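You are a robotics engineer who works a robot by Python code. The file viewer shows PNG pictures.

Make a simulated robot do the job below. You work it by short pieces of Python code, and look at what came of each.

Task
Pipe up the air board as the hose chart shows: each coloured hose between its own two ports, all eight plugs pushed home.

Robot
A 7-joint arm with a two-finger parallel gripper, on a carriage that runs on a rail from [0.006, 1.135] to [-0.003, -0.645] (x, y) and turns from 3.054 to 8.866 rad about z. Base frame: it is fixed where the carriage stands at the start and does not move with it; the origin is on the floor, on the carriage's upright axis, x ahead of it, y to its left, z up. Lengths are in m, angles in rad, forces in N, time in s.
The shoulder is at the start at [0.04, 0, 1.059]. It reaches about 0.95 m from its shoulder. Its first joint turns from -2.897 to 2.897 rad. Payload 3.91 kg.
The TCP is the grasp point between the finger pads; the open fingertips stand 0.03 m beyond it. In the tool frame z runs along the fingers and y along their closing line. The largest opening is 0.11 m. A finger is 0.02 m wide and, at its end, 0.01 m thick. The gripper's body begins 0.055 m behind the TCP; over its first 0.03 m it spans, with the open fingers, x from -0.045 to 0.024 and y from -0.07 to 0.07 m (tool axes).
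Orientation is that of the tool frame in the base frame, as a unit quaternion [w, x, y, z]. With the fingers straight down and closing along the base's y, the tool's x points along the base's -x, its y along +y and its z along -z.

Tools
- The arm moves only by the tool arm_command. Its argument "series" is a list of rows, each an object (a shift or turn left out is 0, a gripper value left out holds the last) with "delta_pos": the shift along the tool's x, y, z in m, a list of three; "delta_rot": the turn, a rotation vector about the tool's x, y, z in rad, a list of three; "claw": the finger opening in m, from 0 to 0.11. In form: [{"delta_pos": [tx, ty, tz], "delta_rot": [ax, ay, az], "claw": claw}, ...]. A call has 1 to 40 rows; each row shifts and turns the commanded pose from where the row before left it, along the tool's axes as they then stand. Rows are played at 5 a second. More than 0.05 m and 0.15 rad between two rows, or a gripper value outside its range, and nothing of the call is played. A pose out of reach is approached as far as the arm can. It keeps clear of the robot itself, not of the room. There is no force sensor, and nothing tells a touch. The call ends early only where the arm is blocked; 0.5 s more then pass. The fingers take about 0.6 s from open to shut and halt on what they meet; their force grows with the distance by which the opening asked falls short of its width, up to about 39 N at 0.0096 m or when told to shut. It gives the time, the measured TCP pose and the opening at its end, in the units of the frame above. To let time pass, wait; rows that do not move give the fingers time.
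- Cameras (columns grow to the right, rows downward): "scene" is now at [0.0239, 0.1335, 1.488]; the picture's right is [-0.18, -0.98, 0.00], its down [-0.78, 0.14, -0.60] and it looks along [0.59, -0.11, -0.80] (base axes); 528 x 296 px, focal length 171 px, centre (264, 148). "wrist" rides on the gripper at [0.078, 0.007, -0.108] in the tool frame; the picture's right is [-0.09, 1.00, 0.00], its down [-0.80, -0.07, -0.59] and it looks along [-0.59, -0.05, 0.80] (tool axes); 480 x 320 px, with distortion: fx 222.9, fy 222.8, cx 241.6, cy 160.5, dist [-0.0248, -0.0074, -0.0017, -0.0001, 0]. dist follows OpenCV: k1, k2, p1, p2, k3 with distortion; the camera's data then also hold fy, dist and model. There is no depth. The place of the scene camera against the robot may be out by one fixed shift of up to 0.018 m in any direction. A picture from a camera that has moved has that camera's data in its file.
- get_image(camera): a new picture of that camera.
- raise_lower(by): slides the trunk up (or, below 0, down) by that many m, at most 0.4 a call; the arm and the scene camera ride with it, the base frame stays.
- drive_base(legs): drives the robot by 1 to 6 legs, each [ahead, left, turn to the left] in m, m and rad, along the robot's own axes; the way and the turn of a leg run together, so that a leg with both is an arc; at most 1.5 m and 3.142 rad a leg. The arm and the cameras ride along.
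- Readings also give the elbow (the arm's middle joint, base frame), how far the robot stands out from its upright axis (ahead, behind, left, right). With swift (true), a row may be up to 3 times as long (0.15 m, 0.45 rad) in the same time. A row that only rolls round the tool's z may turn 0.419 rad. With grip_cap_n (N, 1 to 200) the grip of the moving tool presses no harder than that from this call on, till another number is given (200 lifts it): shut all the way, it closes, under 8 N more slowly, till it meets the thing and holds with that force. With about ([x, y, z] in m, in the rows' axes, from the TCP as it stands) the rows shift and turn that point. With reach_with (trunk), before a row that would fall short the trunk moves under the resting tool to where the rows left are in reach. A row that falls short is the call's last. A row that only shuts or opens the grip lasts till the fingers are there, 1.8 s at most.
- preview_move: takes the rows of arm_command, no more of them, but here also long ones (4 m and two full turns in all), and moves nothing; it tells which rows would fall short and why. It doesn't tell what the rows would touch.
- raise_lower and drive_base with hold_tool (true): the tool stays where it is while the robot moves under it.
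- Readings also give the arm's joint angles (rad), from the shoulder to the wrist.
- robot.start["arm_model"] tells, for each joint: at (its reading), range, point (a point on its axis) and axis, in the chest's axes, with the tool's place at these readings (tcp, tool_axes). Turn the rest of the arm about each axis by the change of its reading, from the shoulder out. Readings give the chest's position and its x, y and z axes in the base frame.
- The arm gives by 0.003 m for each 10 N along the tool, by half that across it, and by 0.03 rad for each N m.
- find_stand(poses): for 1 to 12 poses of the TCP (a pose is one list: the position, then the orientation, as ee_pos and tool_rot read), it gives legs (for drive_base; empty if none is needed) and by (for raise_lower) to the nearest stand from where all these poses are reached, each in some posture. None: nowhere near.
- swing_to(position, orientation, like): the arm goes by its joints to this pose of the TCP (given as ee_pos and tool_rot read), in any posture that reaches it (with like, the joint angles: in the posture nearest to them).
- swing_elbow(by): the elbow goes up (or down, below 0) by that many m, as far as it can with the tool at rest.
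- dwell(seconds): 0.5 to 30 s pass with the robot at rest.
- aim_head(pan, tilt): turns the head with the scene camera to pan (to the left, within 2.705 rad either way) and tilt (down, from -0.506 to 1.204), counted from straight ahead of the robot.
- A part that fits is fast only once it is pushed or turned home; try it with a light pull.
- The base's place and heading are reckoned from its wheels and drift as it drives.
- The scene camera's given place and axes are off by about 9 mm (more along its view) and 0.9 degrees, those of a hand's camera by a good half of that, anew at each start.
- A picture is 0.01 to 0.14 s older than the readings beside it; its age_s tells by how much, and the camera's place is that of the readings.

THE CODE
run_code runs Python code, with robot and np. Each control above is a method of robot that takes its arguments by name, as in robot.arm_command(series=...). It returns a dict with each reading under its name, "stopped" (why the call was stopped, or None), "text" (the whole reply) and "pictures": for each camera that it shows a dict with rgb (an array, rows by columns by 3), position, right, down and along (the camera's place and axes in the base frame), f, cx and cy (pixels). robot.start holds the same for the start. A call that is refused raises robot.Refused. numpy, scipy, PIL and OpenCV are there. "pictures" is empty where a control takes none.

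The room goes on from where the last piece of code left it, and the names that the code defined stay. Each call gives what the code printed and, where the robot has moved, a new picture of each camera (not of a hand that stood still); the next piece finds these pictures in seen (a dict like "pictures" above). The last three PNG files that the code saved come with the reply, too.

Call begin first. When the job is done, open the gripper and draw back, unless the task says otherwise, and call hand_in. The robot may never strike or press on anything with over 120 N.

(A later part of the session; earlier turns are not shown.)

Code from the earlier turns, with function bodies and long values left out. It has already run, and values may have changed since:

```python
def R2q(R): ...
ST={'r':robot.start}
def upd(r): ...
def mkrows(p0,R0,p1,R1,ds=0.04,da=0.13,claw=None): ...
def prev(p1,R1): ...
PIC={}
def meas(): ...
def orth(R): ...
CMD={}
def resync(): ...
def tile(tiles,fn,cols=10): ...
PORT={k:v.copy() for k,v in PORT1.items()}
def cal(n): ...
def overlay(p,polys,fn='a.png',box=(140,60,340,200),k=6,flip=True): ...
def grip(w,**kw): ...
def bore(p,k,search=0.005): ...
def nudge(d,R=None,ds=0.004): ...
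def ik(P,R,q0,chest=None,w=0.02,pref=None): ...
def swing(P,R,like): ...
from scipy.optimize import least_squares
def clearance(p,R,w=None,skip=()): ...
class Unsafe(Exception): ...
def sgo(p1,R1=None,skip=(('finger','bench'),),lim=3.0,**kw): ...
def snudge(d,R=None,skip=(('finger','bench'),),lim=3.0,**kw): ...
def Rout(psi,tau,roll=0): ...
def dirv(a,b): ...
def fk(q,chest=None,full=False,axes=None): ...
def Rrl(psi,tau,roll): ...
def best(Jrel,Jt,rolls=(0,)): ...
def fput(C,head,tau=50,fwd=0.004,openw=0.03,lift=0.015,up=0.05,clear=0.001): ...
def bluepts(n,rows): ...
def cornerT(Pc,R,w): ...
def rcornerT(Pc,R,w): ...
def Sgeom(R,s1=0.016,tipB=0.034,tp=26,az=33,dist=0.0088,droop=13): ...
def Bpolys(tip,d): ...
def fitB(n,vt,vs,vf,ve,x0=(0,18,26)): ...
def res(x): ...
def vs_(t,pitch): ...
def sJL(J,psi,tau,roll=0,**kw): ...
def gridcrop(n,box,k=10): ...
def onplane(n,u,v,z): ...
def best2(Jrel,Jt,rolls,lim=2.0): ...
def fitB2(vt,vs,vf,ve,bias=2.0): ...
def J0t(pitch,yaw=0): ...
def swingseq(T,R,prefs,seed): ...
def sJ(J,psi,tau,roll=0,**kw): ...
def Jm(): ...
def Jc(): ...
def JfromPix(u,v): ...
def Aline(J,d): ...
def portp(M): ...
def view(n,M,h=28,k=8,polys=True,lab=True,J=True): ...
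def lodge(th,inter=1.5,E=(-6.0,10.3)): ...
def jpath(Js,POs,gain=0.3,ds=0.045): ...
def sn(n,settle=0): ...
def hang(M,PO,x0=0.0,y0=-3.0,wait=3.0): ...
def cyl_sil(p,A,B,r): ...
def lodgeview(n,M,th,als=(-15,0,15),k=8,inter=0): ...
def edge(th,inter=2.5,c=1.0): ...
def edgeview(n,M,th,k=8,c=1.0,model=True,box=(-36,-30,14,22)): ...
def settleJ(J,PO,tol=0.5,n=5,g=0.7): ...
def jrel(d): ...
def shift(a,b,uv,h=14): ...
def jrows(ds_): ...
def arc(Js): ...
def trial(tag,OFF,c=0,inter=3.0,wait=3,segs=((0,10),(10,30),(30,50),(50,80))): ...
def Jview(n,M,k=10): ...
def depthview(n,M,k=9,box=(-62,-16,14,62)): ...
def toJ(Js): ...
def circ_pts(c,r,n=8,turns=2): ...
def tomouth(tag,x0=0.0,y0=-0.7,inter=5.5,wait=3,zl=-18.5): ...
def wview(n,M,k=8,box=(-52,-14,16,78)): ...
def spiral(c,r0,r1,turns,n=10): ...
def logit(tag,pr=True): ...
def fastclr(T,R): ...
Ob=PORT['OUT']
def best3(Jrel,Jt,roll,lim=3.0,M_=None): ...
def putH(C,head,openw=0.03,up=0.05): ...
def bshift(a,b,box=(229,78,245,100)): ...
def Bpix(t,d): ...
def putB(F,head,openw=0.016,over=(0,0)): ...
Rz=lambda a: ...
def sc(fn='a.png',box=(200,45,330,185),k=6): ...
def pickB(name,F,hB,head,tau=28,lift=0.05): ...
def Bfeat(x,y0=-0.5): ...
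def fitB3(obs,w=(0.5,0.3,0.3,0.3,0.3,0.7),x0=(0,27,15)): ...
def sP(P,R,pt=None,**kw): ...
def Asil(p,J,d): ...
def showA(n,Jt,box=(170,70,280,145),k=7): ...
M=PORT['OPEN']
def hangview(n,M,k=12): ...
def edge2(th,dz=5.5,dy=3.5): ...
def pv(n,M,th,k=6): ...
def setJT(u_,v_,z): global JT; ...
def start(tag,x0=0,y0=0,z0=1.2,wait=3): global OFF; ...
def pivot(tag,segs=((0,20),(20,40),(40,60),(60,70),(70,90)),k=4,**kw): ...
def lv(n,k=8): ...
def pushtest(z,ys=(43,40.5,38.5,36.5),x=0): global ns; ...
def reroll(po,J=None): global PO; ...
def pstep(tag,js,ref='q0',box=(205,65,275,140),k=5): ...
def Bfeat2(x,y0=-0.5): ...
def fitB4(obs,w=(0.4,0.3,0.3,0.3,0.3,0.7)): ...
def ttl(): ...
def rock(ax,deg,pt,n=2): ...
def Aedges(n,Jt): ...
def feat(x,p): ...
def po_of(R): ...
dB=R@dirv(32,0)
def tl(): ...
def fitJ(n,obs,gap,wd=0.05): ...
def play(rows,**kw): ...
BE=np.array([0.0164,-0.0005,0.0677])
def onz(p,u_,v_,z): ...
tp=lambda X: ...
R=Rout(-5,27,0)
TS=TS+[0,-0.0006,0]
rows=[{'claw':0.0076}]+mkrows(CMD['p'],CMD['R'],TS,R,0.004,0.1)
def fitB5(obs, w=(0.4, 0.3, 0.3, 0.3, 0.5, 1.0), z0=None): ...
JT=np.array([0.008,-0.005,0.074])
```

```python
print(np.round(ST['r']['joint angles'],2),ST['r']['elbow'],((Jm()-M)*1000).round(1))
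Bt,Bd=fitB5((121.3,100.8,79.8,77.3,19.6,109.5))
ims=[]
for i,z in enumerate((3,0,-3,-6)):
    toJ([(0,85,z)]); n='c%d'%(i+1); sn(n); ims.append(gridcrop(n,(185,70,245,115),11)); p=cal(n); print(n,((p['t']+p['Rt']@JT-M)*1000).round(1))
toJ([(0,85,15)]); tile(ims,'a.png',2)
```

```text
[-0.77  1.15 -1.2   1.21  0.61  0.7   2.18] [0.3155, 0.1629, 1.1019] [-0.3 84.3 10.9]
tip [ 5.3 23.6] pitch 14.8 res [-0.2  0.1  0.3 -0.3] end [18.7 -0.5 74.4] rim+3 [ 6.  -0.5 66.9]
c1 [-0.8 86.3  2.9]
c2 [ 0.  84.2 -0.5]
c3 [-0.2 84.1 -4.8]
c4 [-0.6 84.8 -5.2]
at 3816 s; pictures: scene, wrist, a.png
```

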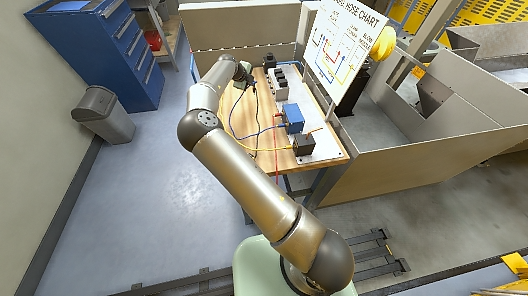

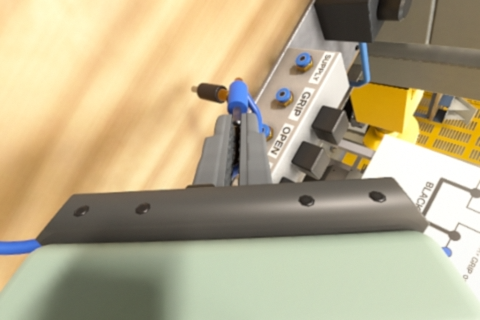

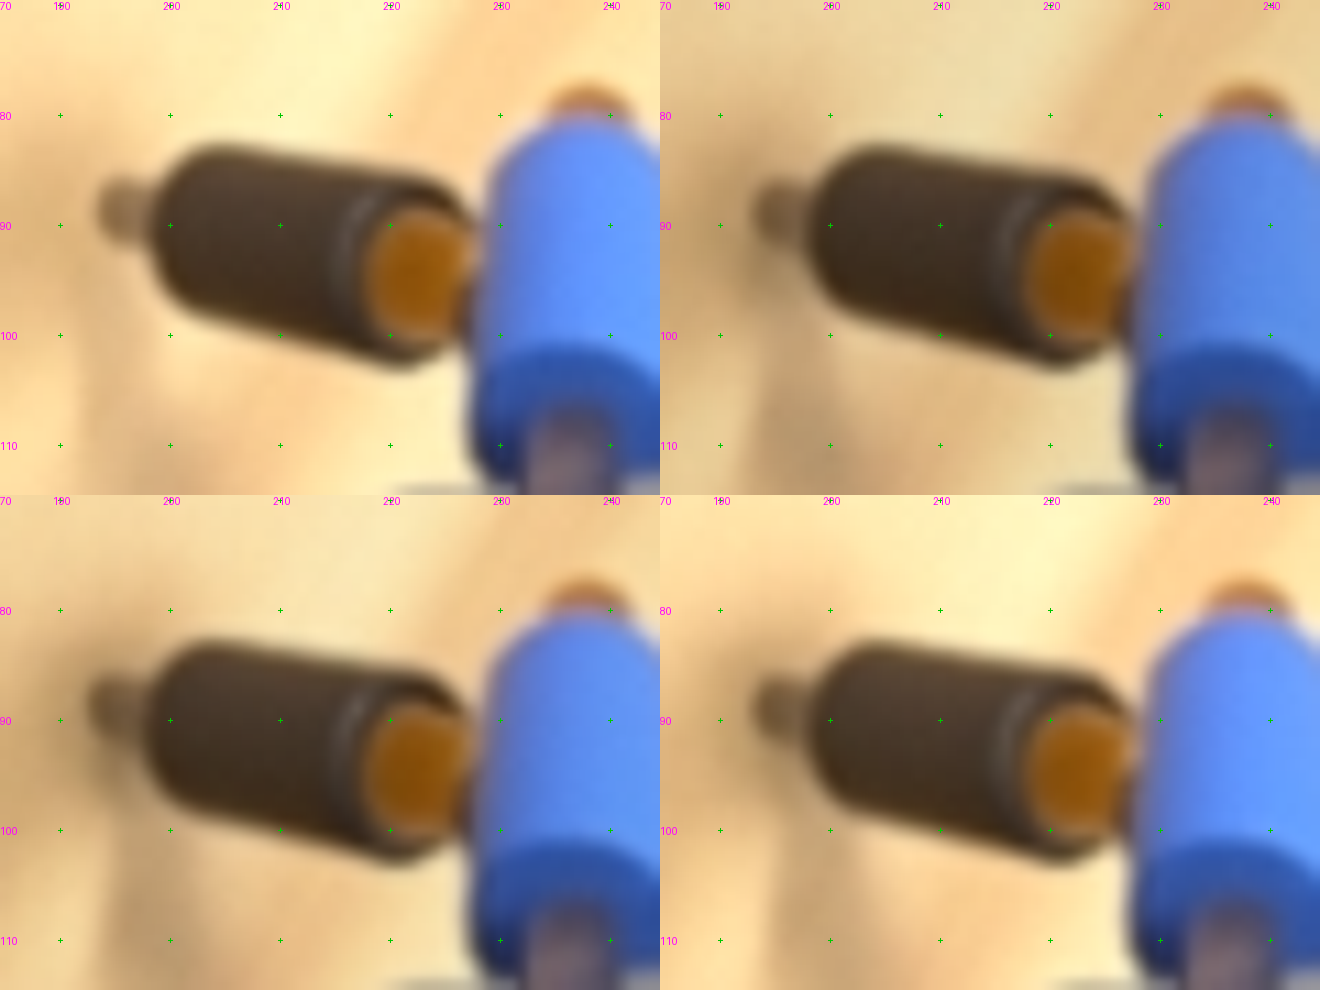

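```python
for n in ('g7','c1','c2','c3','c4'):
    p=cal(n); print(n,[ (k,((bore(p,k)[0]-PORT[k])*1000).round(1),round(float(bore(p,k)[1]),2)) for k in ('SUPPLY','GRIP')])
fitJ('c3',(192.5,89.0,197.7,90.7,214.5,94.5),0,0.1)
fitJ('c2',(193.0,88.8,197.9,90.6,214.5,94.5),0,0.1)
tile([gridcrop(n,(165,55,305,145),5) for n in ('c1','c2','c3','c4')],'a.png',2)
```

```text
g7 [('SUPPLY', array([ 0.5,  0. , -1.9]), 0.93), ('GRIP', array([ 0.1,  0. , -2. ]), 0.94)]
c1 [('SUPPLY', array([ 1.5,  0. , -2.1]), 0.94), ('GRIP', array([ 1.1,  0. , -2.2]), 0.95)]
c2 [('SUPPLY', array([ 0.7,  0. , -1.4]), 0.94), ('GRIP', array([ 0.5,  0. , -1.5]), 0.95)]
c3 [('SUPPLY', array([ 0.4,  0. , -2.8]), 0.94), ('GRIP', array([ 0.2,  0. , -2.8]), 0.95)]
c4 [('SUPPLY', array([ 0.9,  0. , -2.6]), 0.94), ('GRIP', array([ 0.7,  0. , -2.5]), 0.96)]
c3 [ 9.41 -7.67 66.9  -0.03 -0.08] [ 0.2 -0.2 -0.3  0.3  0.2 -0.1 -0.  -0.3 -0.8] [0.5  0.31 0.66 0.01 0.01]
c2 [ 7.55 -8.59 71.99 -0.03 -0.07] [-0.1 -0.2  0.   0.3  0.  -0.1 -0.  -0.3 -0.7] [0.51 0.32 0.66 0.01 0.01]
at 3816 s; pictures: a.png
```

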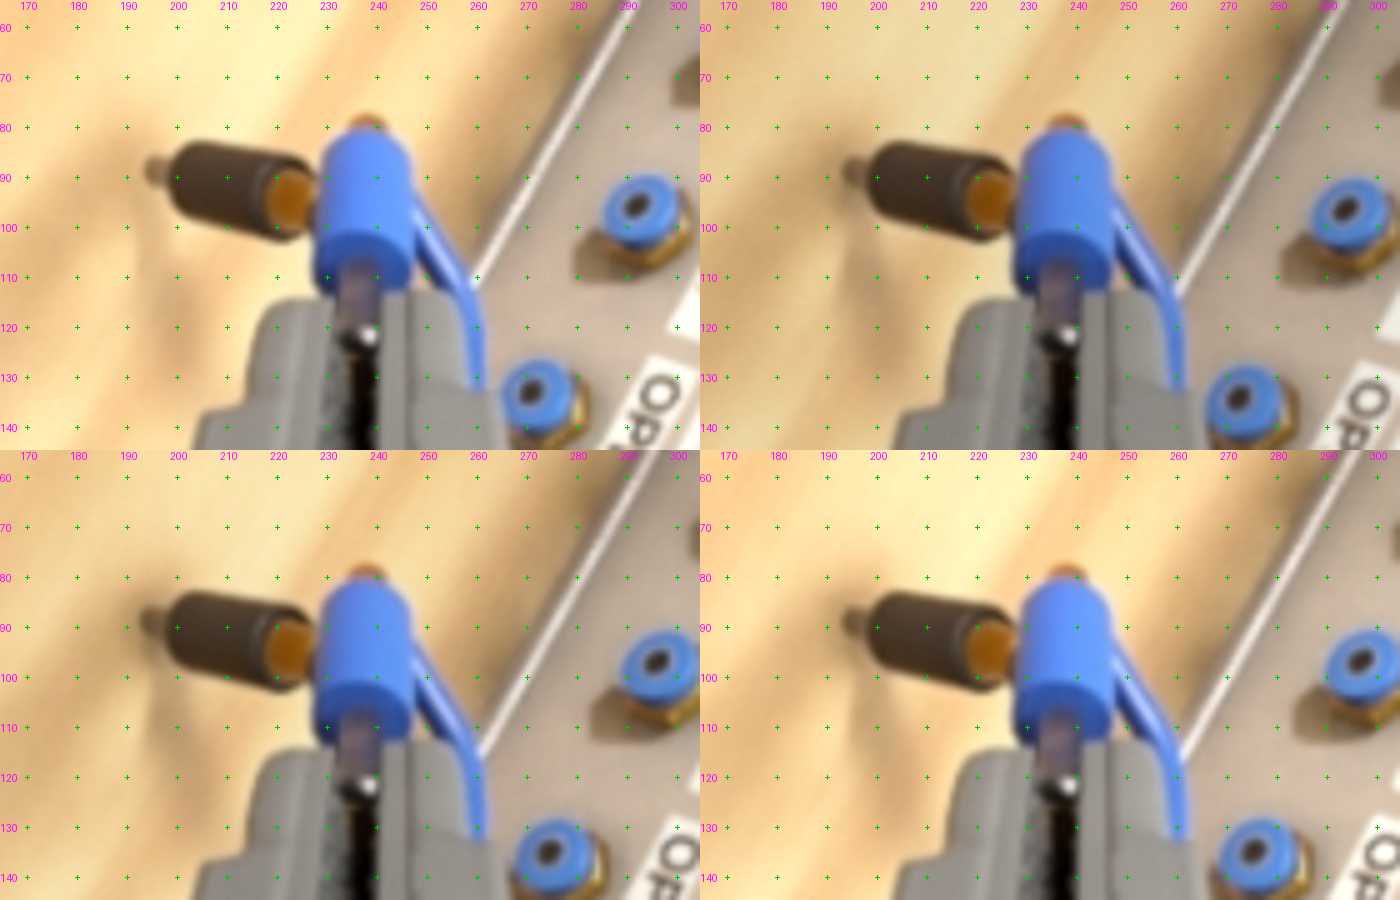

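```python
fitJ('c3',(192.5,89.0,197.7,90.7,214.5,94.5),-2.8,0.1)
for Jt in ((8.2,-7,70.5),(12,-6,69)):
    for roll in (-90,-105,-120,-130):
        print(Jt,roll,[best3(J,np.array(Jt)/1000,roll) for J in ((0,0,58),(0,33,41),(0,46,7),(0,46,-15),(0,41,-4))])
```

```text
c3 [ 8.21 -8.23 70.26 -0.04 -0.07] [ 0.1 -0.2 -0.2  0.3  0.1 -0.1 -0.  -0.4 -0.7] [0.51 0.31 0.66 0.01 0.01]
(8.2, -7, 70.5) -90 [(10, 3, 779.8), (5, -1, 776.6), (6, -1, 776.9), (6, 8, 780.6), (8, 3, 778.6)]
(8.2, -7, 70.5) -105 [(4, 10, 782.3), (8, -2, 778.0), (7, 0, 777.6), (7, 9, 782.4), (9, 4, 780.0)]
(8.2, -7, 70.5) -120 [(8, 7, 781.8), (5, 3, 778.0), (3, 0, 776.5), (5, 8, 781.1), (5, 4, 778.4)]
(8.2, -7, 70.5) -130 [(9, 6, 782.0), (7, 0, 778.2), (8, 5, 780.7), (8, 12, 786.9), (10, 8, 784.3)]
(12, -6, 69) -90 [(12, 3, 782.0), (6, -1, 778.0), (8, -1, 778.8), (8, 8, 782.3), (10, 4, 781.0)]
(12, -6, 69) -105 [(6, 10, 784.0), (10, -2, 780.1), (4, 5, 779.6), (9, 9, 784.3), (11, 4, 782.2)]
(12, -6, 69) -120 [(9, 7, 783.4), (6, 3, 779.5), (5, 0, 778.2), (6, 8, 782.8), (7, 4, 780.4)]
(12, -6, 69) -130 [(10, 6, 783.8), (8, 0, 779.7), (9, 4, 781.9), (9, 12, 788.8), (12, 8, 787.0)]
at 3816 s; pictures: none, as the robot has not moved
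```

```python
for n in ('c0','e0','e5','f1','f8','g0','g1','g2','g5','g6','g7'):
    print(n,np.round(PIC[n]['q'],2),np.round(PIC[n]['chest'],3))
print(robot.start['arm_model'])
far=[(n,cal(n)['t'].round(3),po_of(cal(n)['Rt']),np.round(PIC[n]['q'],2),np.round(PIC[n]['chest'],3)) for n in PIC if 'q' in PIC[n] and PIC[n]['tcp'][0]>0.965]
print(len(far)); [print(x) for x in far[::max(1,len(far)//14)]];
```

```text
c0 [ 0.08  0.78  0.38  1.39  1.87 -0.84  0.09] [-0.001 -0.06   0.962]
e0 [-0.03  1.11  0.28  0.91  1.55 -0.31  1.47] [-0.001 -0.06   0.962]
e5 [ 0.04  1.11  0.23  1.03  1.11 -0.24  1.92] [-0.    -0.059  0.959]
f1 [-0.1   1.29  0.23  0.72  1.61 -0.74  1.68] [-0.    -0.059  0.959]
f8 [-0.08  1.34  0.28  0.52  1.72 -0.76  1.44] [-0.001 -0.058  0.959]
g0 [ 0.17  1.12  0.37  1.03  0.88 -0.13  1.95] [-0.001 -0.058  0.959]
g1 [ 0.01  1.1   0.22  1.    1.07 -0.14  1.91] [-0.001 -0.058  0.959]
g2 [ 0.11  1.2   0.34  0.92  0.96 -0.1   1.87] [-0.001 -0.058  0.959]
g5 [ 0.13  1.22  0.39  0.91  0.92 -0.12  1.87] [-0.001 -0.059  0.959]
g6 [-0.17  1.09 -0.21  0.91  1.23  0.11  2.07] [-0.001 -0.058  0.959]
g7 [-0.77  1.15 -1.2   1.21  0.61  0.7   2.18] [-0.001 -0.058  0.959]
{'at': [0.7285, 0.07732, -0.08954, 1.73451, 0.00716, 1.32994, -0.81926], 'range': [[-2.86234, 2.86234], [-1.46608, 2.05949], [-2.56563, 2.56563], [0.03491, 2.56563], [-2.86234, 2.86234], [-2.00713, 2.00713], [-3.00197, 3.00197]], 'point': [[0.04, 0.0, -0.16], [0.04, 0.0, 0.0], [0.0466, -0.0059, 0.1137], [0.0877, -0.047, 0.376], [0.1704, -0.1352, 0.3852], [0.3327, -0.3089, 0.3268], [0.3327, -0.3089, 0.2568]], 'axis': [[0.0, 0.0, -1.0], [0.6657, 0.7462, 0.0], [0.0576, -0.0514, 0.997], [0.7295, 0.6839, -0.0069], [0.663, -0.7096, -0.2384], [0.7307, 0.6827, 0.0], [0.0001, 0.0, -1.0]], 'slides': [False, False, False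, False, False, False, False], 'tcp': [0.3327, -0.3089, 0.1218], 'tool_axes': [[-1.0, 0.0, -0.0001], [0.0, 1.0, 0.0], [0.0001, 0.0, -1.0]]}
33
('l3', array([ 0.969, -0.084,  0.852]), array([17.6, 10.7,  0. ]), array([ 0.11,  1.54,  0.95,  0.4 ,  0.62, -0.52,  1.65]), array([ 0.   , -0.061,  0.952]))
('u5', array([ 0.966, -0.045,  0.867]), array([ 8.9, 13.8,  0.1]), array([-0.16,  1.37, -0.37,  0.55,  1.4 , -0.13,  2.16]), array([-0.001, -0.062,  0.95 ]))
('a3', array([ 0.976, -0.095,  0.898]), array([10.1, 14.4, -0.1]), array([-0.01,  1.4 , -0.06,  0.37,  2.  , -0.17,  1.24]), array([-0.001, -0.062,  0.952]))
('a5', array([ 0.977, -0.077,  0.887]), array([10. , 13.8, -0. ]), array([-0.05,  1.42, -0.15,  0.36,  1.96, -0.17,  1.37]), array([-0.   , -0.062,  0.952]))
('a7', array([ 0.978, -0.077,  0.873]), array([ 9.2, 14.1,  0. ]), array([-0.01,  1.45,  0.08,  0.32,  1.73, -0.2 ,  1.37]), array([-0.   , -0.062,  0.951]))
('a9', array([ 0.978, -0.077,  0.855]), array([ 7.7, 14.1, -0. ]), array([-0.01,  1.48,  0.03,  0.32,  1.68, -0.15,  1.46]), array([-0.   , -0.062,  0.951]))
('a84', array([ 0.973, -0.073,  0.868]), array([ 9.9, 16. ,  0.1]), array([-0.08,  1.41, -0.23,  0.42,  2.03, -0.15,  1.39]), array([-0.   , -0.062,  0.952]))
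('a72', array([ 0.973, -0.074,  0.877]), array([10.1, 15.5, -0. ]), array([-0.06,  1.4 , -0.19,  0.42,  1.97, -0.16,  1.4 ]), array([-0.   , -0.062,  0.952]))
('a34', array([ 0.975, -0.092,  0.898]), array([11. , 15.6, -0.1]), array([-0.01,  1.39, -0.03,  0.36,  2.04, -0.21,  1.17]), array([-0.   , -0.062,  0.952]))
('f1_0', array([ 0.978, -0.086,  0.888]), array([11.2, 13.5, -0. ]), array([ 0.1 ,  1.52,  1.  ,  0.29,  0.96, -0.36,  1.23]), array([ 0.   , -0.062,  0.954]))
('f0_1', array([ 0.977, -0.078,  0.874]), array([11.1, 13.5,  0.1]), array([ 0.12,  1.52,  0.98,  0.35,  0.86, -0.38,  1.36]), array([ 0.   , -0.062,  0.954]))
('f1_2', array([ 0.976, -0.073,  0.856]), array([11. , 13.6, -0. ]), array([ 0.08,  1.56,  0.97,  0.28,  0.89, -0.35,  1.33]), array([-0.001, -0.061,  0.949]))
('f2_1', array([ 0.973, -0.075,  0.882]), array([11.4, 15.5,  0. ]), array([-0.03,  1.4 ,  0.02,  0.39,  1.8 , -0.24,  1.38]), array([-0.   , -0.061,  0.95 ]))
('f2_2', array([ 0.973, -0.073,  0.873]), array([11.4, 15.6, -0. ]), array([-0.03,  1.42,  0.02,  0.38,  1.79, -0.24,  1.39]), array([-0.   , -0.061,  0.95 ]))
('f4_0', array([ 0.972, -0.072,  0.856]), array([12. , 15.4,  0. ]), array([-0.04,  1.43,  0.01,  0.4 ,  1.63, -0.24,  1.57]), array([ 0.   , -0.062,  0.951]))
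('i4', array([ 0.972, -0.07 ,  0.84 ]), array([10.4, 17.1,  0. ]), array([-0.01,  1.46,  0.1 ,  0.38,  1.65, -0.23,  1.45]), array([ 0.   , -0.062,  0.951]))
('l5', array([ 0.971, -0.083,  0.847]), array([17.6, 11.2,  0. ]), array([ 0.05,  1.59,  0.95,  0.25,  0.71, -0.46,  1.54]), array([-0.001, -0.062,  0.952]))
at 3816 s; pictures: none, as the robot has not moved
```

```python
toJ([(0,85,35)]); reroll((20,30,-45),J=(70,100,40)); R=Rout(0,27,0); Tq=TS+[-0.01,0.02,0.085]; sgo(Tq,R,ds=0.025,da=0.1)
q0=np.array(ST['r']['joint angles']); print(q0.round(2))
R2=Rout(12,27,0); q1,e=ik(Tq,R2,[0,1.1,0.3,0.95,1.5,-0.35,1.5],w=0.002,pref=0.3); print(q1.round(2),e)
def jsim(q0,q1,n=6):
    for t in np.linspace(0,1,n+1):
        p,Rr=fk(q0+t*(q1-q0)); print(round(t,2),p.round(3),po_of(Rr),clearance(p,Rr)[0])
jsim(q0,q1)
```

```text
[-0.24  1.05 -0.34  0.98  1.22  0.09  2.21]
[-0.02  1.08  0.3   0.92  1.55 -0.44  1.51] 2.2194469909756625e-10
0.0 [ 0.906 -0.     0.908] [-0.3 27.1  0.1] (83.5, 'body', 'cGRIP')
0.17 [0.91  0.004 0.907] [ 0.8 25.1  0.3] (85.0, 'body', 'cGRIP')
0.33 [0.913 0.006 0.906] [ 2.5 23.8  0.4] (86.4, 'finger', 'bench')
0.5 [0.914 0.006 0.906] [ 4.7 23.3  0.4] (86.5, 'finger', 'bench')
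0.67 [0.913 0.005 0.906] [ 7.1 23.6  0.4] (86.4, 'finger', 'bench')
0.83 [0.911 0.003 0.906] [ 9.6 24.9  0.3] (86.1, 'finger', 'bench')
1.0 [0.906 0.001 0.907] [12. 27.  0.] (85.7, 'finger', 'bench')
at 3823 s; pictures: scene, wrist
```

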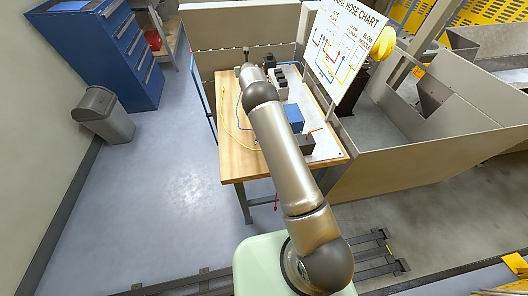

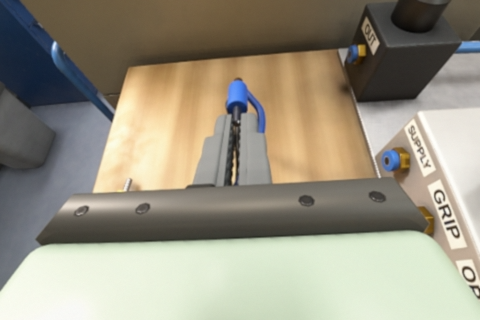

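```python
swing(Tq,R2,q1); print(np.round(ST['r']['joint angles'],2))
JT=np.array([0.0082,-0.0075,0.0703]); BE=np.array([0.0187,0.0012,0.0744])
reroll((35,27,0),J=(40,95,40)); reroll((60,22,0),J=(-20,70,25))
MB=PORT['BLOW']; R=Rout(82,17,0); dB=R@dirv(15,1.5); TB=MB-R@BE; print(dB,clearance(TB+dB*0.01,R)[:2],prev(TB-dB*0.045+[0,0,0.014],R))
sgo(TB-dB*0.045+[0,0,0.014],R,ds=0.012,da=0.1); upd(robot.dwell(seconds=2))
for s,z in((42,8.5),(32,6.5),(24,4),(15,0.5),(6,0)): sgo(TB-dB*s/1000+[0,0,z/1000],R,ds=0.006,blend=0.4)
sn('b0'); p=cal('b0'); print(np.round(ST['r']['joint angles'],2),((p['t']+p['Rt']@BE-MB)*1000).round(1))
tile([overlay(p,portp(MB)[:2],None,box=(205,50,275,135),k=9,flip=False),gridcrop('b0',(205,50,275,135),9)],'a.png',2)
```

```text
Traceback (most recent call last):
  File "code479", line 1, in <module>
    swing(Tq,R2,q1); print(np.round(ST['r']['joint angles'],2))
    ~~~~~^^^^^^^^^^
  File "code54", line 3, in swing
    r=upd(robot.swing_to(position=[float(v) for v in P],orientation=R2q(R),like=[float(v) for v in like])); resync(); rep()
          ~~~~~~~~~~~~~~^^^^^^^^^^^^^^^^^^^^^^^^^^^^^^^^^^^^^^^^^^^^^^^^^^^^^^^^^^^^^^^^^^^^^^^^^^^^^^^^^
Refused: it found no way there; nothing moved
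at 3825 s; pictures: scene, wrist
```

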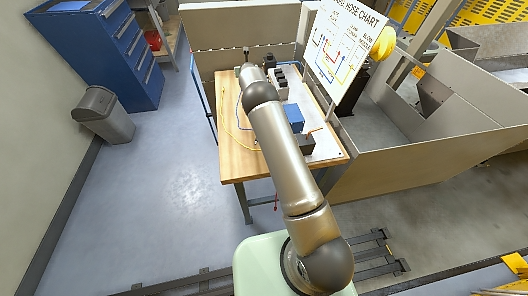

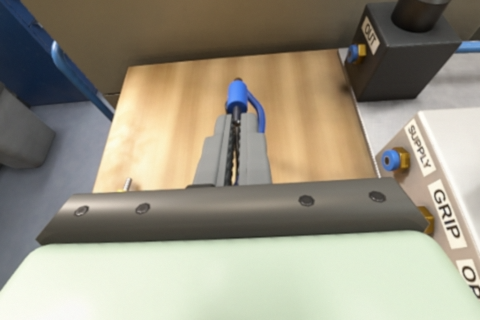

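```python
q=np.array(ST['r']['joint angles'])
for psi,pr in((3,-0.15),(6,0.05),(12,0.3)):
    Rr=Rout(psi,27,0); q0=q.copy(); q0[2]=pr; q0[5]-=0.15; qn,e=ik(Tq,Rr,q0,w=0.002,pref=pr); print('to',qn.round(2),round(e,4))
    try: swing(Tq,Rr,qn); q=np.array(ST['r']['joint angles']); print('now',q.round(2))
    except robot.Refused as ex: print(ex)
```

```text
to [-0.26  1.06 -0.36  0.97  0.5   0.06  2.98] 0.0
t 3826.7 pos [0.9066, 0.0003, 0.9071] q [0.014, 0.853, -0.023, 0.521] w 0.005 j [-0.286, 1.072, -0.407, 0.972, 0.744, 0.073, 2.775] elb [0.3817, 0.0236, 1.1114] chest [-0.001, -0.0584, 0.9593]
now [-0.29  1.07 -0.41  0.97  0.74  0.07  2.78]
to [-0.35  1.1  -0.53  0.96  0.66  0.09  2.98] 0.0
t 3828.0 pos [0.9061, 0.0027, 0.9072] q [0.027, 0.851, -0.044, 0.522] w 0.0049 j [-0.365, 1.107, -0.567, 0.965, 0.794, 0.101, 2.88] elb [0.3768, 0.0474, 1.1001] chest [-0.001, -0.0584, 0.9594]
now [-0.36  1.11 -0.57  0.96  0.79  0.1   2.88]
to [-0.01  1.08  0.3   0.92  1.55 -0.44  1.51] 0.0
it found no way there; nothing moved
at 3829 s; pictures: scene, wrist
```

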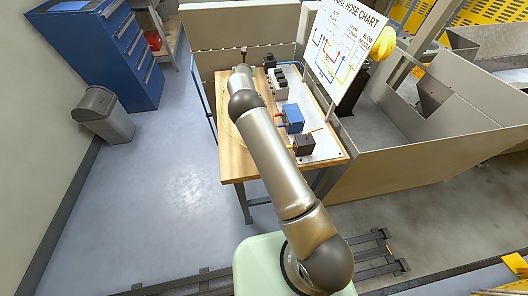

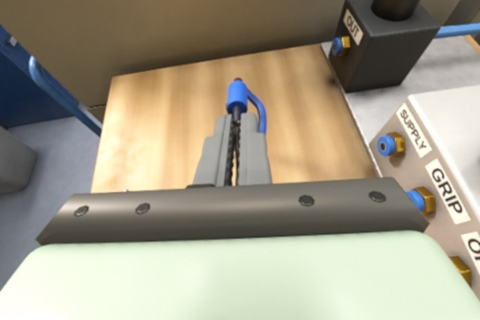

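```python
def jwalk(q1,n=5,lim=15):
    q0=np.array(ST['r']['joint angles'])
    for t in np.linspace(0,1,4*n+1):
        p,Rr=fk(q0+t*(q1-q0)); c=clearance(p,orth(Rr))[0]
        if c[0]<lim: raise Unsafe(str(c))
    for t in np.linspace(0,1,n+1)[1:]:
        q=q0+t*(q1-q0); p,Rr=fk(q)
        try:
            upd(robot.swing_to(position=[float(v) for v in p],orientation=R2q(orth(Rr)),like=[float(v) for v in q])); resync(); print(q.round(2),np.round(ST['r']['joint angles'],2))
        except robot.Refused as ex: print(q.round(2),ex)
jwalk(q1,6)
```

```text
[-0.31  1.1  -0.42  0.96  0.92  0.01  2.65] [-0.31  1.1  -0.43  0.96  0.78  0.01  2.8 ]
[-0.25  1.1  -0.28  0.95  1.05 -0.08  2.42] [-0.25  1.09 -0.27  0.96  1.08 -0.08  2.38]
[-0.19  1.09 -0.13  0.94  1.17 -0.17  2.19] [-0.18  1.09 -0.12  0.94  1.17 -0.18  2.18]
[-0.13  1.09  0.01  0.94  1.3  -0.26  1.97] [-0.13  1.09  0.02  0.94  1.28 -0.26  1.98]
[-0.07  1.09  0.16  0.93  1.42 -0.35  1.74] [-0.08  1.08  0.14  0.93  1.43 -0.34  1.74]
[-0.02  1.08  0.3   0.92  1.55 -0.44  1.51] [-0.01  1.08  0.3   0.92  1.55 -0.44  1.5 ]
at 3837 s; pictures: scene, wrist
```

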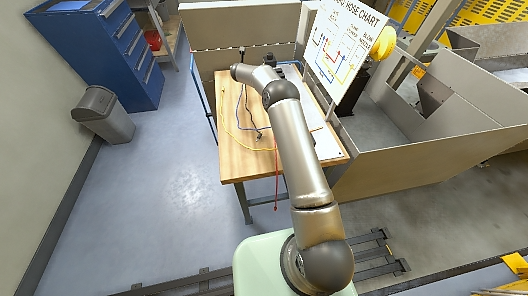

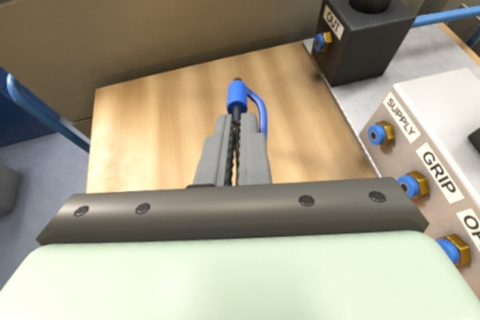

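```python
JT=np.array([0.0082,-0.0075,0.0703]); BE=np.array([0.0187,0.0012,0.0744])
reroll((35,27,0),J=(40,95,40)); reroll((60,22,0),J=(-30,65,25))
MB=PORT['BLOW']; R=Rout(80,17,0); dB=R@dirv(15,1.5); TB=MB-R@BE; print(dB,clearance(TB+dB*0.01,R)[:2],prev(TB-dB*0.045+[0,0,0.014],R))
sgo(TB-dB*0.045+[0,0,0.014],R,ds=0.012,da=0.1); upd(robot.dwell(seconds=2))
for s,z in((42,8.5),(32,6.5),(24,4),(15,0.5),(6,0)): sgo(TB-dB*s/1000+[0,0,z/1000],R,ds=0.006,blend=0.4)
sn('b0'); p=cal('b0'); print(np.round(ST['r']['joint angles'],2),((p['t']+p['Rt']@BE-MB)*1000).round(1))
tile([overlay(p,portp(MB)[:2],None,box=(205,50,275,135),k=9,flip=False),gridcrop('b0',(205,50,275,135),9)],'a.png',2)
```

```text
[ 0.1477 -0.9884 -0.0349] [(28.4, 'body', 'bench'), (33.4, 'finger', 'cBLOW')] every row is in reach
[-0.26  1.28  0.11  0.74  1.79 -1.59  2.04] [ 0.1  7.  -0.1]
at 3852 s; pictures: scene, wrist, a.png
```

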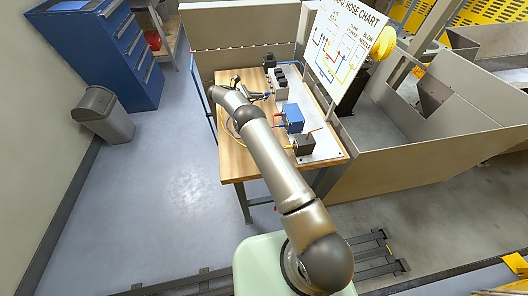

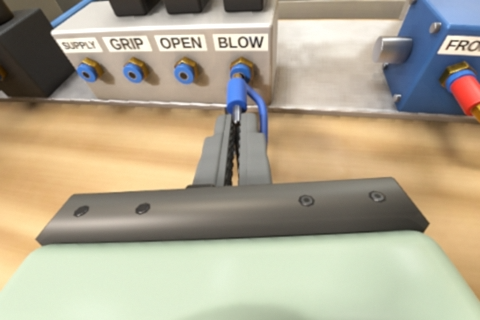

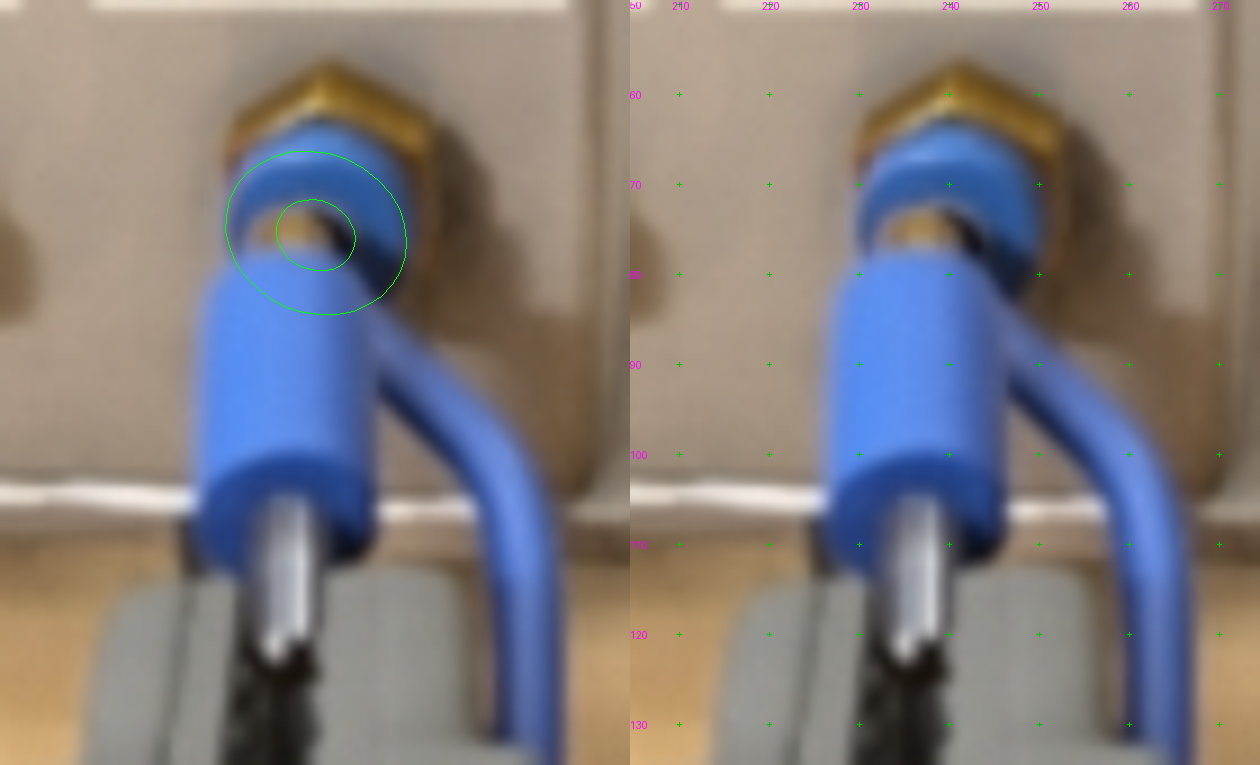

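```python
Bt,Bd=fitB5((121.3,99.7,77.0,72.5,19.6,108),z0=23.6); BE=Bt+0.0525*Bd+[0,0.0003,0]; dB=R@Bd; TB=MB+[0,0,-0.0005]-R@BE
sgo(TB-dB*0.002,R,ds=0.002,blend=0.3); sn('b1'); print(tl()); ims=[gridcrop('b1',(215,55,265,135),7)]
nudge(dB*0.002); grip(0.0,grip_cap_n=1); upd(robot.dwell(seconds=1)); sn('b2'); print(tl(),ST['r']['grip_width']); ims.append(gridcrop('b2',(215,55,265,135),7))
for i,s in enumerate((2,2)):
    nudge(dB*s/1000); n='b%d'%(i+3); sn(n); print(tl(),ST['r']['grip_width']); ims.append(gridcrop(n,(215,55,265,135),7))
tile(ims,'a.png',4)
```

```text
tip [ 5.4 23.6] pitch 19.1 res [ 0.2  0.4 -1.6  1.2] end [22.6 -0.5 73.2] rim+3 [ 9.4 -0.5 66.7]
[ 0.1  0.3 -0.5]
[-1.  -0.   1.6] 0.0057
[ 0.3  0.2 -0. ] 0.0057
[-0.  -0.1  0.4] 0.006
at 3856 s; pictures: scene, wrist, a.png
```

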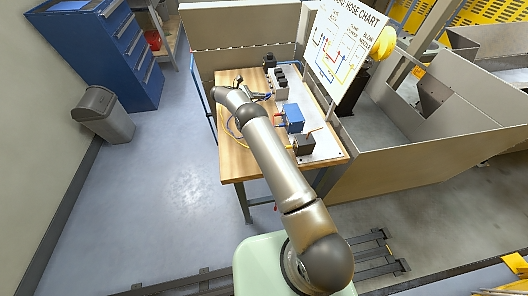

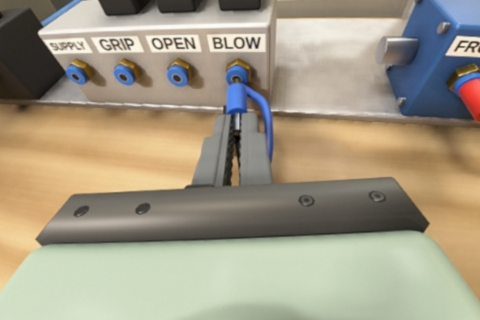

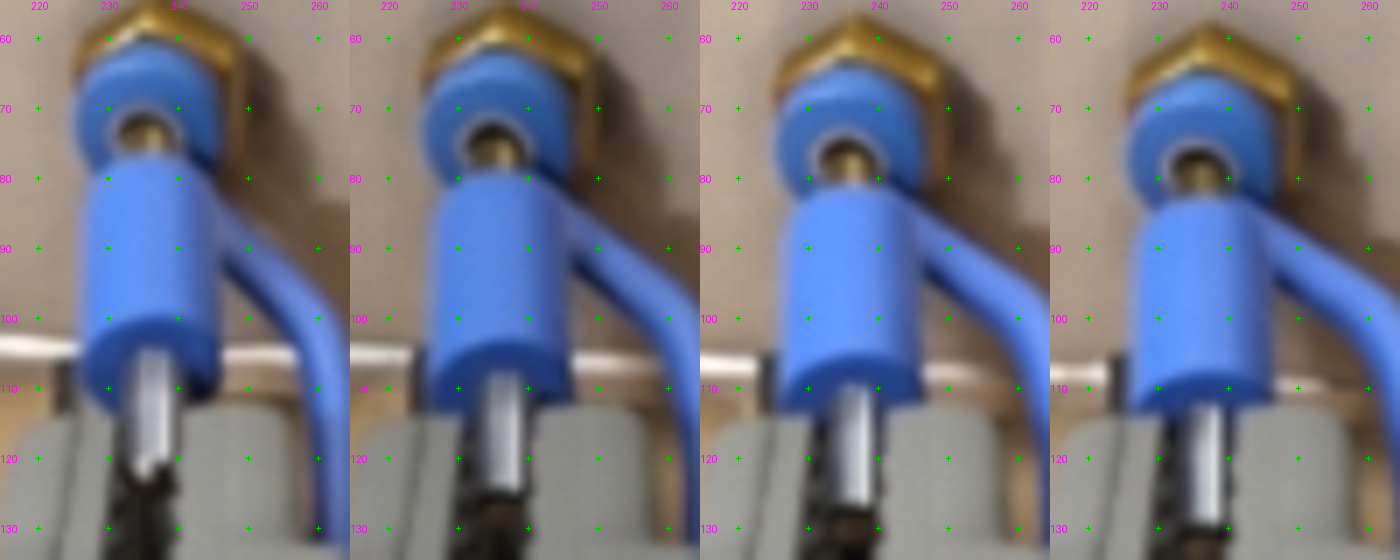

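```python
ims=[gridcrop('b4',(215,60,265,140),7)]
for i,s in enumerate((1.3,1.3,1.3)):
    nudge(dB*s/1000); n='b%d'%(i+5); sn(n); t_=tl(); print(t_,ST['r']['grip_width']); ims.append(gridcrop(n,(215,60,265,140),7))
    if t_[2]<-1.3: break
tile(ims,'a.png',4)
```

```text
[-0.2 -0.6  1. ] 0.0056
[-1.1 -0.4 -0.1] 0.0056
[-0.8 -0.8 -1.4] 0.0056
at 3858 s; pictures: scene, wrist, a.png
```

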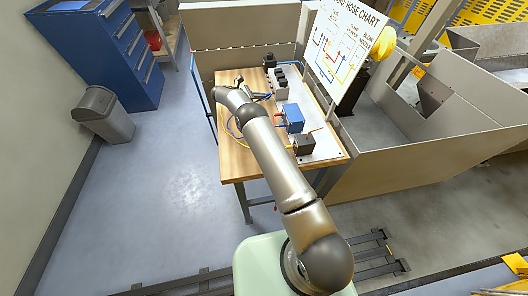

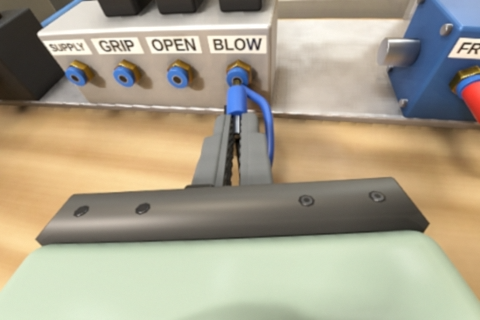

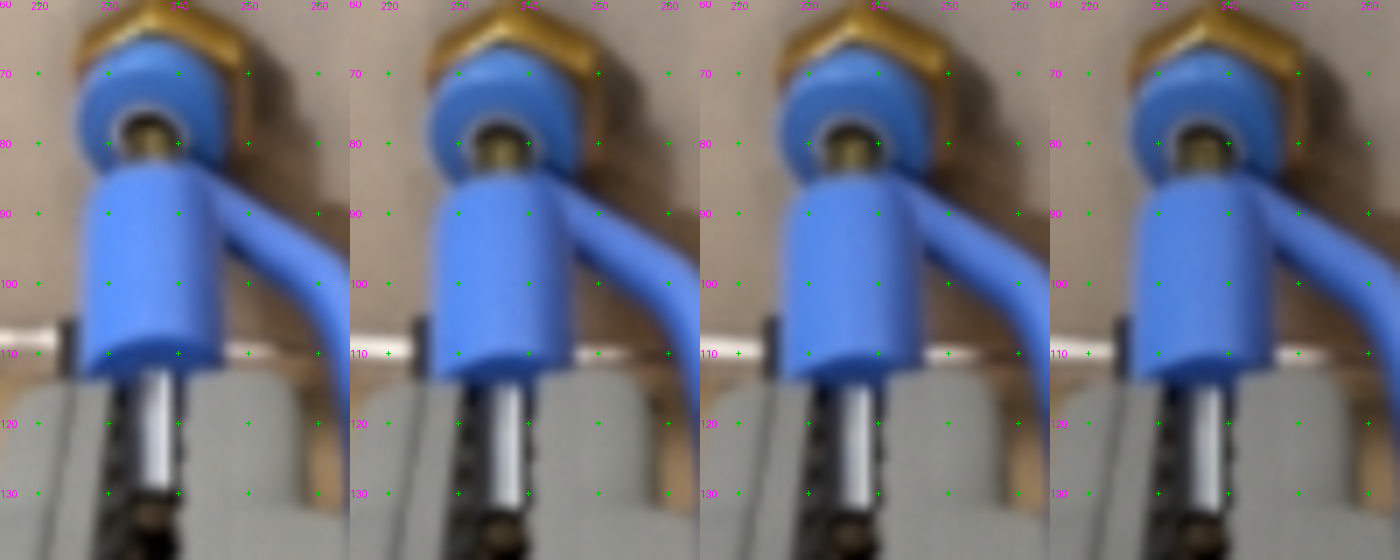

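```python
grip(0.0,grip_cap_n=200); print(ST['r']['grip_width'])
nudge(-dB*0.004+[0,0,0.0005]); nudge(-dB*0.004+[0,0,0.004]); nudge(-dB*0.008+[0,0,0.012],ds=0.006); snudge(-dB*0.025+[0,0,0.012],ds=0.01)
reroll((60,22,-30),J=(-30,60,30)); reroll((35,10,-90),J=(0,60,30)); upd(robot.dwell(seconds=4)); sn('h1')
reroll((35,10,-120),J=(0,60,35)); upd(robot.dwell(seconds=4)); sn('h2'); print(np.round(ST['r']['joint angles'],2))
tile([gridcrop(n,(165,65,270,140),7) for n in ('h1','h2')],'a.png',2)
```

```text
0.0051
[-0.3   0.83 -0.06  1.57  1.16 -0.94  0.4 ]
at 3880 s; pictures: scene, wrist, a.png
```

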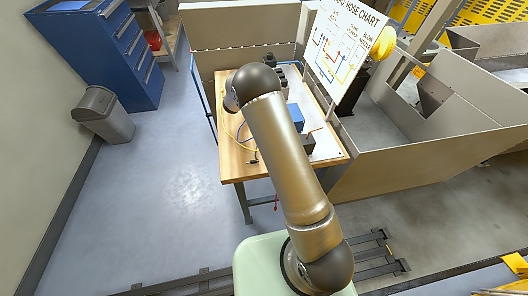

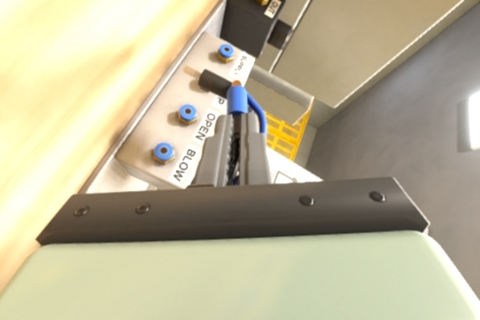

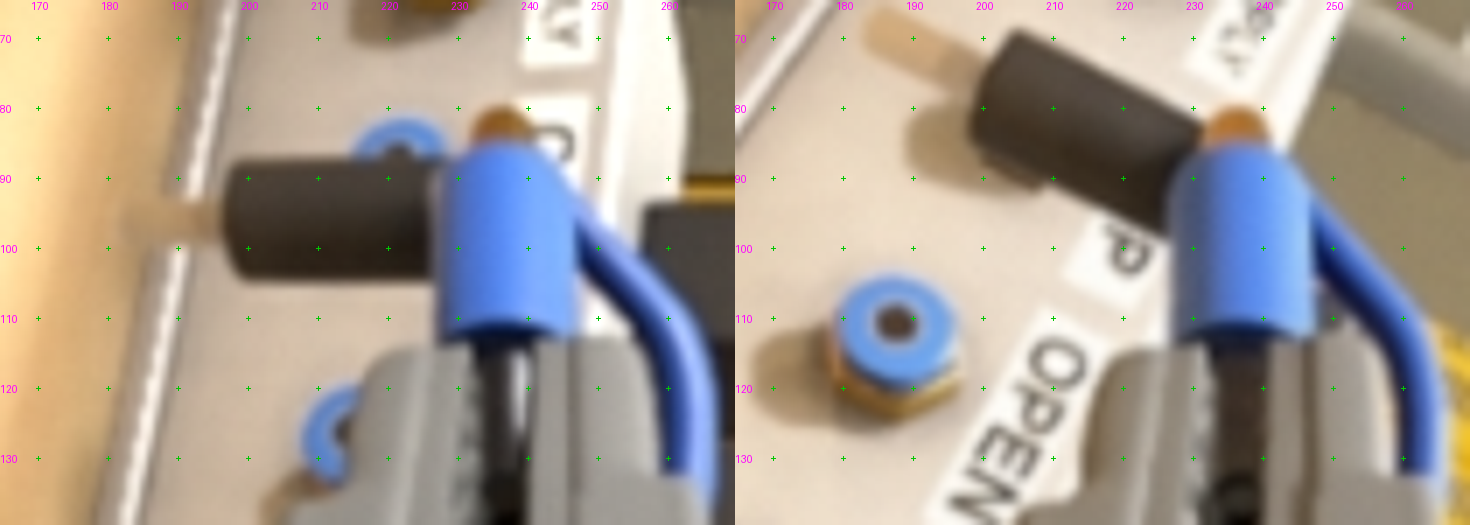

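```python
for z0 in (15.5,17,18.5):
    Bt,Bd=fitB5((132.3,109.8,84.7,79.5,20.3,115),z0=z0); print(' shoulder gap',round((0.016-(np.array([0.010,Bt[1],0.030])-Bt)@Bd)*1000,1))
print(setJT(238.3,95.7,70.5))
reroll((40,45,-90),J=(0,85,30)); toJ([(0,85,10)]); upd(robot.dwell(seconds=4)); sn('c0'); ims=[]
for i,z in enumerate((1,-1.5,-4,-6.5)):
    toJ([(0,85,z)]); n='c%d'%(i+1); sn(n); ims.append(gridcrop(n,(185,70,245,115),11)); p=cal(n); print(n,((p['t']+p['Rt']@JT-M)*1000).round(1),[((bore(p,k)[0]-PORT[k])*1000).round(1) for k in ('SUPPLY','GRIP')])
toJ([(0,85,15)]); tile(ims,'a.png',2)
```

```text
tip [ 1.6 15.5] pitch 20.2 res [ 0.7 -0.2 -1.4  1.1] end [19.7 -0.5 64.8] rim+3 [ 6.4 -0.5 58.5]
 shoulder gap -0.5
tip [ 0.8 17. ] pitch 20.6 res [ 0.5 -0.1 -1.2  1. ] end [19.3 -0.5 66.1] rim+3 [ 6.  -0.5 60. ]
 shoulder gap 0.6
tip [ 0.1 18.5] pitch 21.1 res [ 0.3  0.1 -1.1  0.8] end [19.  -0.5 67.5] rim+3 [ 5.6 -0.5 61.4]
 shoulder gap 1.7
[ 7.6  0.4 70.5]
c1 [ 1.  84.6  0.3] [array([ 1.8,  0. , -2.3]), array([ 1.4,  0. , -2.4])]
c2 [ 1.5 83.8 -1.1] [array([ 1.5,  0. , -0.9]), array([ 1.3,  0. , -1.1])]
c3 [ 1.5 84.3 -4.7] [array([ 2.1,  0. , -2.2]), array([ 1.6,  0. , -2.3])]
c4 [ 0.6 83.9 -5.4] [array([ 1.4,  0. , -0.7]), array([ 1.2,  0. , -0.8])]
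at 3894 s; pictures: scene, wrist, a.png
```

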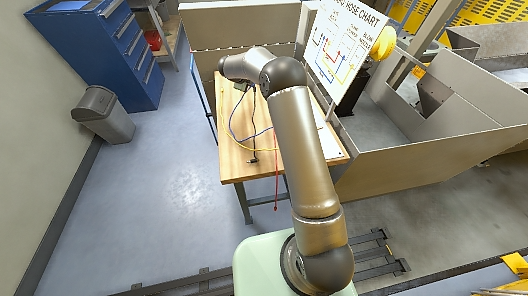

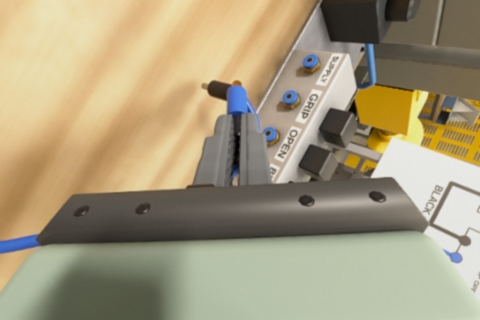

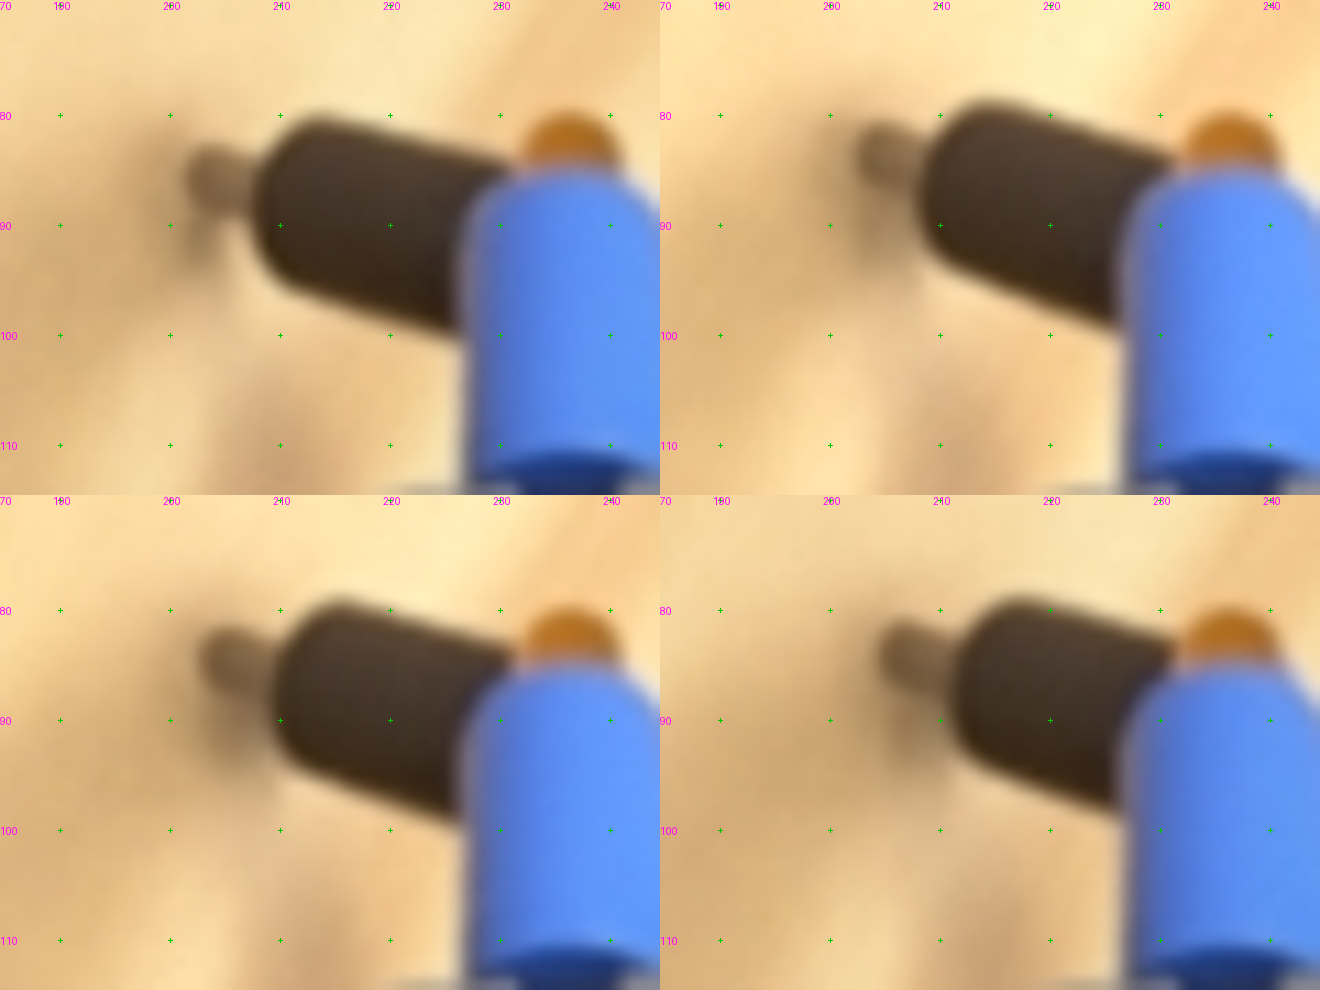

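```python
def fitJ2(n,obs,gap,wd=0.1):
    p=cal(n); w=np.array([.4,.3,.3,.3,30,1.0,.5,wd,wd]); o=np.array(list(obs)+[gap,0,0])
    r=least_squares(lambda x:(feat(x,p)-o)/w,[9,-3,68,0,0]); print(n,gap,r.x.round(2),r.fun.round(1))
for g in (0,-1.0): fitJ2('c2',(202.4,83.7,207.8,86.5,228,92.7),g)
for g in (0,-2.2): fitJ2('c3',(202.6,84.5,209.2,87.0,229,92.7),g)
for g in (0,-0.75): fitJ2('c4',(204.4,84.3,211.2,87.0,231,92.2),g)
```

```text
c2 0 [ 8.38  0.62 71.21  0.04 -0.03] [-0.1 -0.2  0.1  0.3 -0.1 -0.4 -0.   0.4 -0.3]
c2 -1.0 [ 7.96  0.42 72.42  0.04 -0.03] [-0.1 -0.2  0.1  0.3 -0.1 -0.4 -0.   0.4 -0.3]
c3 0 [ 9.05  3.71 69.14 -0.01  0.01] [ 0.  -0.2 -0.   0.4 -0.  -0.4  0.  -0.1  0.1]
c3 -2.2 [ 8.12  3.31 71.83 -0.01  0.01] [ 0.  -0.2 -0.   0.4 -0.  -0.4  0.  -0.1  0.1]
c4 0 [ 8.68  5.49 69.93 -0.01  0.01] [ 0.   0.  -0.   0.  -0.  -0.   0.  -0.1  0.1]
c4 -0.75 [ 8.36  5.36 70.85 -0.01  0.01] [ 0.   0.  -0.   0.  -0.  -0.   0.  -0.1  0.1]
at 3894 s; pictures: none, as the robot has not moved
```

```python
JT=np.array([0.0077,0.0003,0.0707]); JL=np.array([0.011,0.001,0.069])
def bestS(Jrel,Jt,roll,S,lim=3.0,psis=np.arange(-4,20,1.),taus=np.arange(-6,18,1.)):
    cand=[]
    for psi in psis:
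        for tau in taus:
            R=Rout(psi,tau,roll); W=Ob+np.array(Jrel)/1000-R@(Jt+[0,0,0.205]); cand.append((np.linalg.norm(W-S),psi,tau))
    for v,psi,tau in sorted(cand):
        R=Rout(psi,tau,roll); T=Ob+np.array(Jrel)/1000-R@Jt
        if fastclr(T,R)>=lim: return (int(psi),int(tau),round(743.9-float(v)*1000,1))
ph=[('hang',(0,0,64),JT),('press',(0,1,57),JT),('20',(0,16,52),JT),('45',(0,32,42),JT),('70',(0,43,25),JT),('lev',(0,46,8),JT),('lad',(0,46,-16),JT),('push',(0,44,0),JL),('wig',(0,44,-3.5),JL)]
for zs in (0.90,0.92):
  for roll in (-75,-90,-105):
    S=np.array([0.0389,-0.060,zs]); print(zs,roll,[(n,)+bestS(J,Jt,roll,S) for n,J,Jt in ph])
```

```text
0.9 -75 [('hang', 5, 6, 2.3), ('press', 9, 7, 1.1), ('20', 9, 2, 4.2), ('45', 3, 4, 5.7), ('70', 5, 2, 6.0), ('lev', 5, 5, 5.2), ('lad', 6, 14, -1.7), ('push', 8, 8, 1.4), ('wig', 8, 9, 0.8)]
0.9 -90 [('hang', 10, 3, 2.5), ('press', 9, 6, 1.6), ('20', 10, 3, 3.2), ('45', 5, 0, 6.1), ('70', 7, 1, 5.2), ('lev', 6, 2, 5.1), ('lad', 6, 11, 0.9), ('push', 8, 5, 2.4), ('wig', 8, 6, 2.0)]
0.9 -105 [('hang', 16, 0, -2.1), ('press', 15, 3, -1.6), ('20', 9, 5, 2.6), ('45', 8, -3, 4.5), ('70', 3, 1, 6.3), ('lev', 8, 2, 4.1), ('lad', 8, 12, -1.4), ('push', 10, 5, 1.0), ('wig', 10, 7, 0.1)]
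0.92 -75 [('hang', 5, 6, 3.2), ('press', 9, 7, 1.9), ('20', 9, 2, 4.2), ('45', 3, 4, 5.7), ('70', 5, 3, 5.3), ('lev', 5, 5, 4.4), ('lad', 6, 14, -2.0), ('push', 8, 8, 0.8), ('wig', 8, 9, 0.2)]
0.92 -90 [('hang', 10, 3, 3.0), ('press', 9, 6, 2.3), ('20', 10, 3, 3.4), ('45', 5, 2, 5.8), ('70', 3, 6, 4.9), ('lev', 6, 4, 4.1), ('lad', 6, 11, 0.3), ('push', 8, 5, 1.4), ('wig', 8, 6, 1.1)]
0.92 -105 [('hang', 5, 10, -1.1), ('press', 15, 3, -1.2), ('20', 9, 5, 3.1), ('45', 9, 1, 4.1), ('70', 3, 2, 5.6), ('lev', 5, 7, 3.6), ('lad', 8, 12, -1.8), ('push', 10, 5, 0.1), ('wig', 10, 7, -0.7)]
at 3894 s; pictures: none, as the robot has not moved
```

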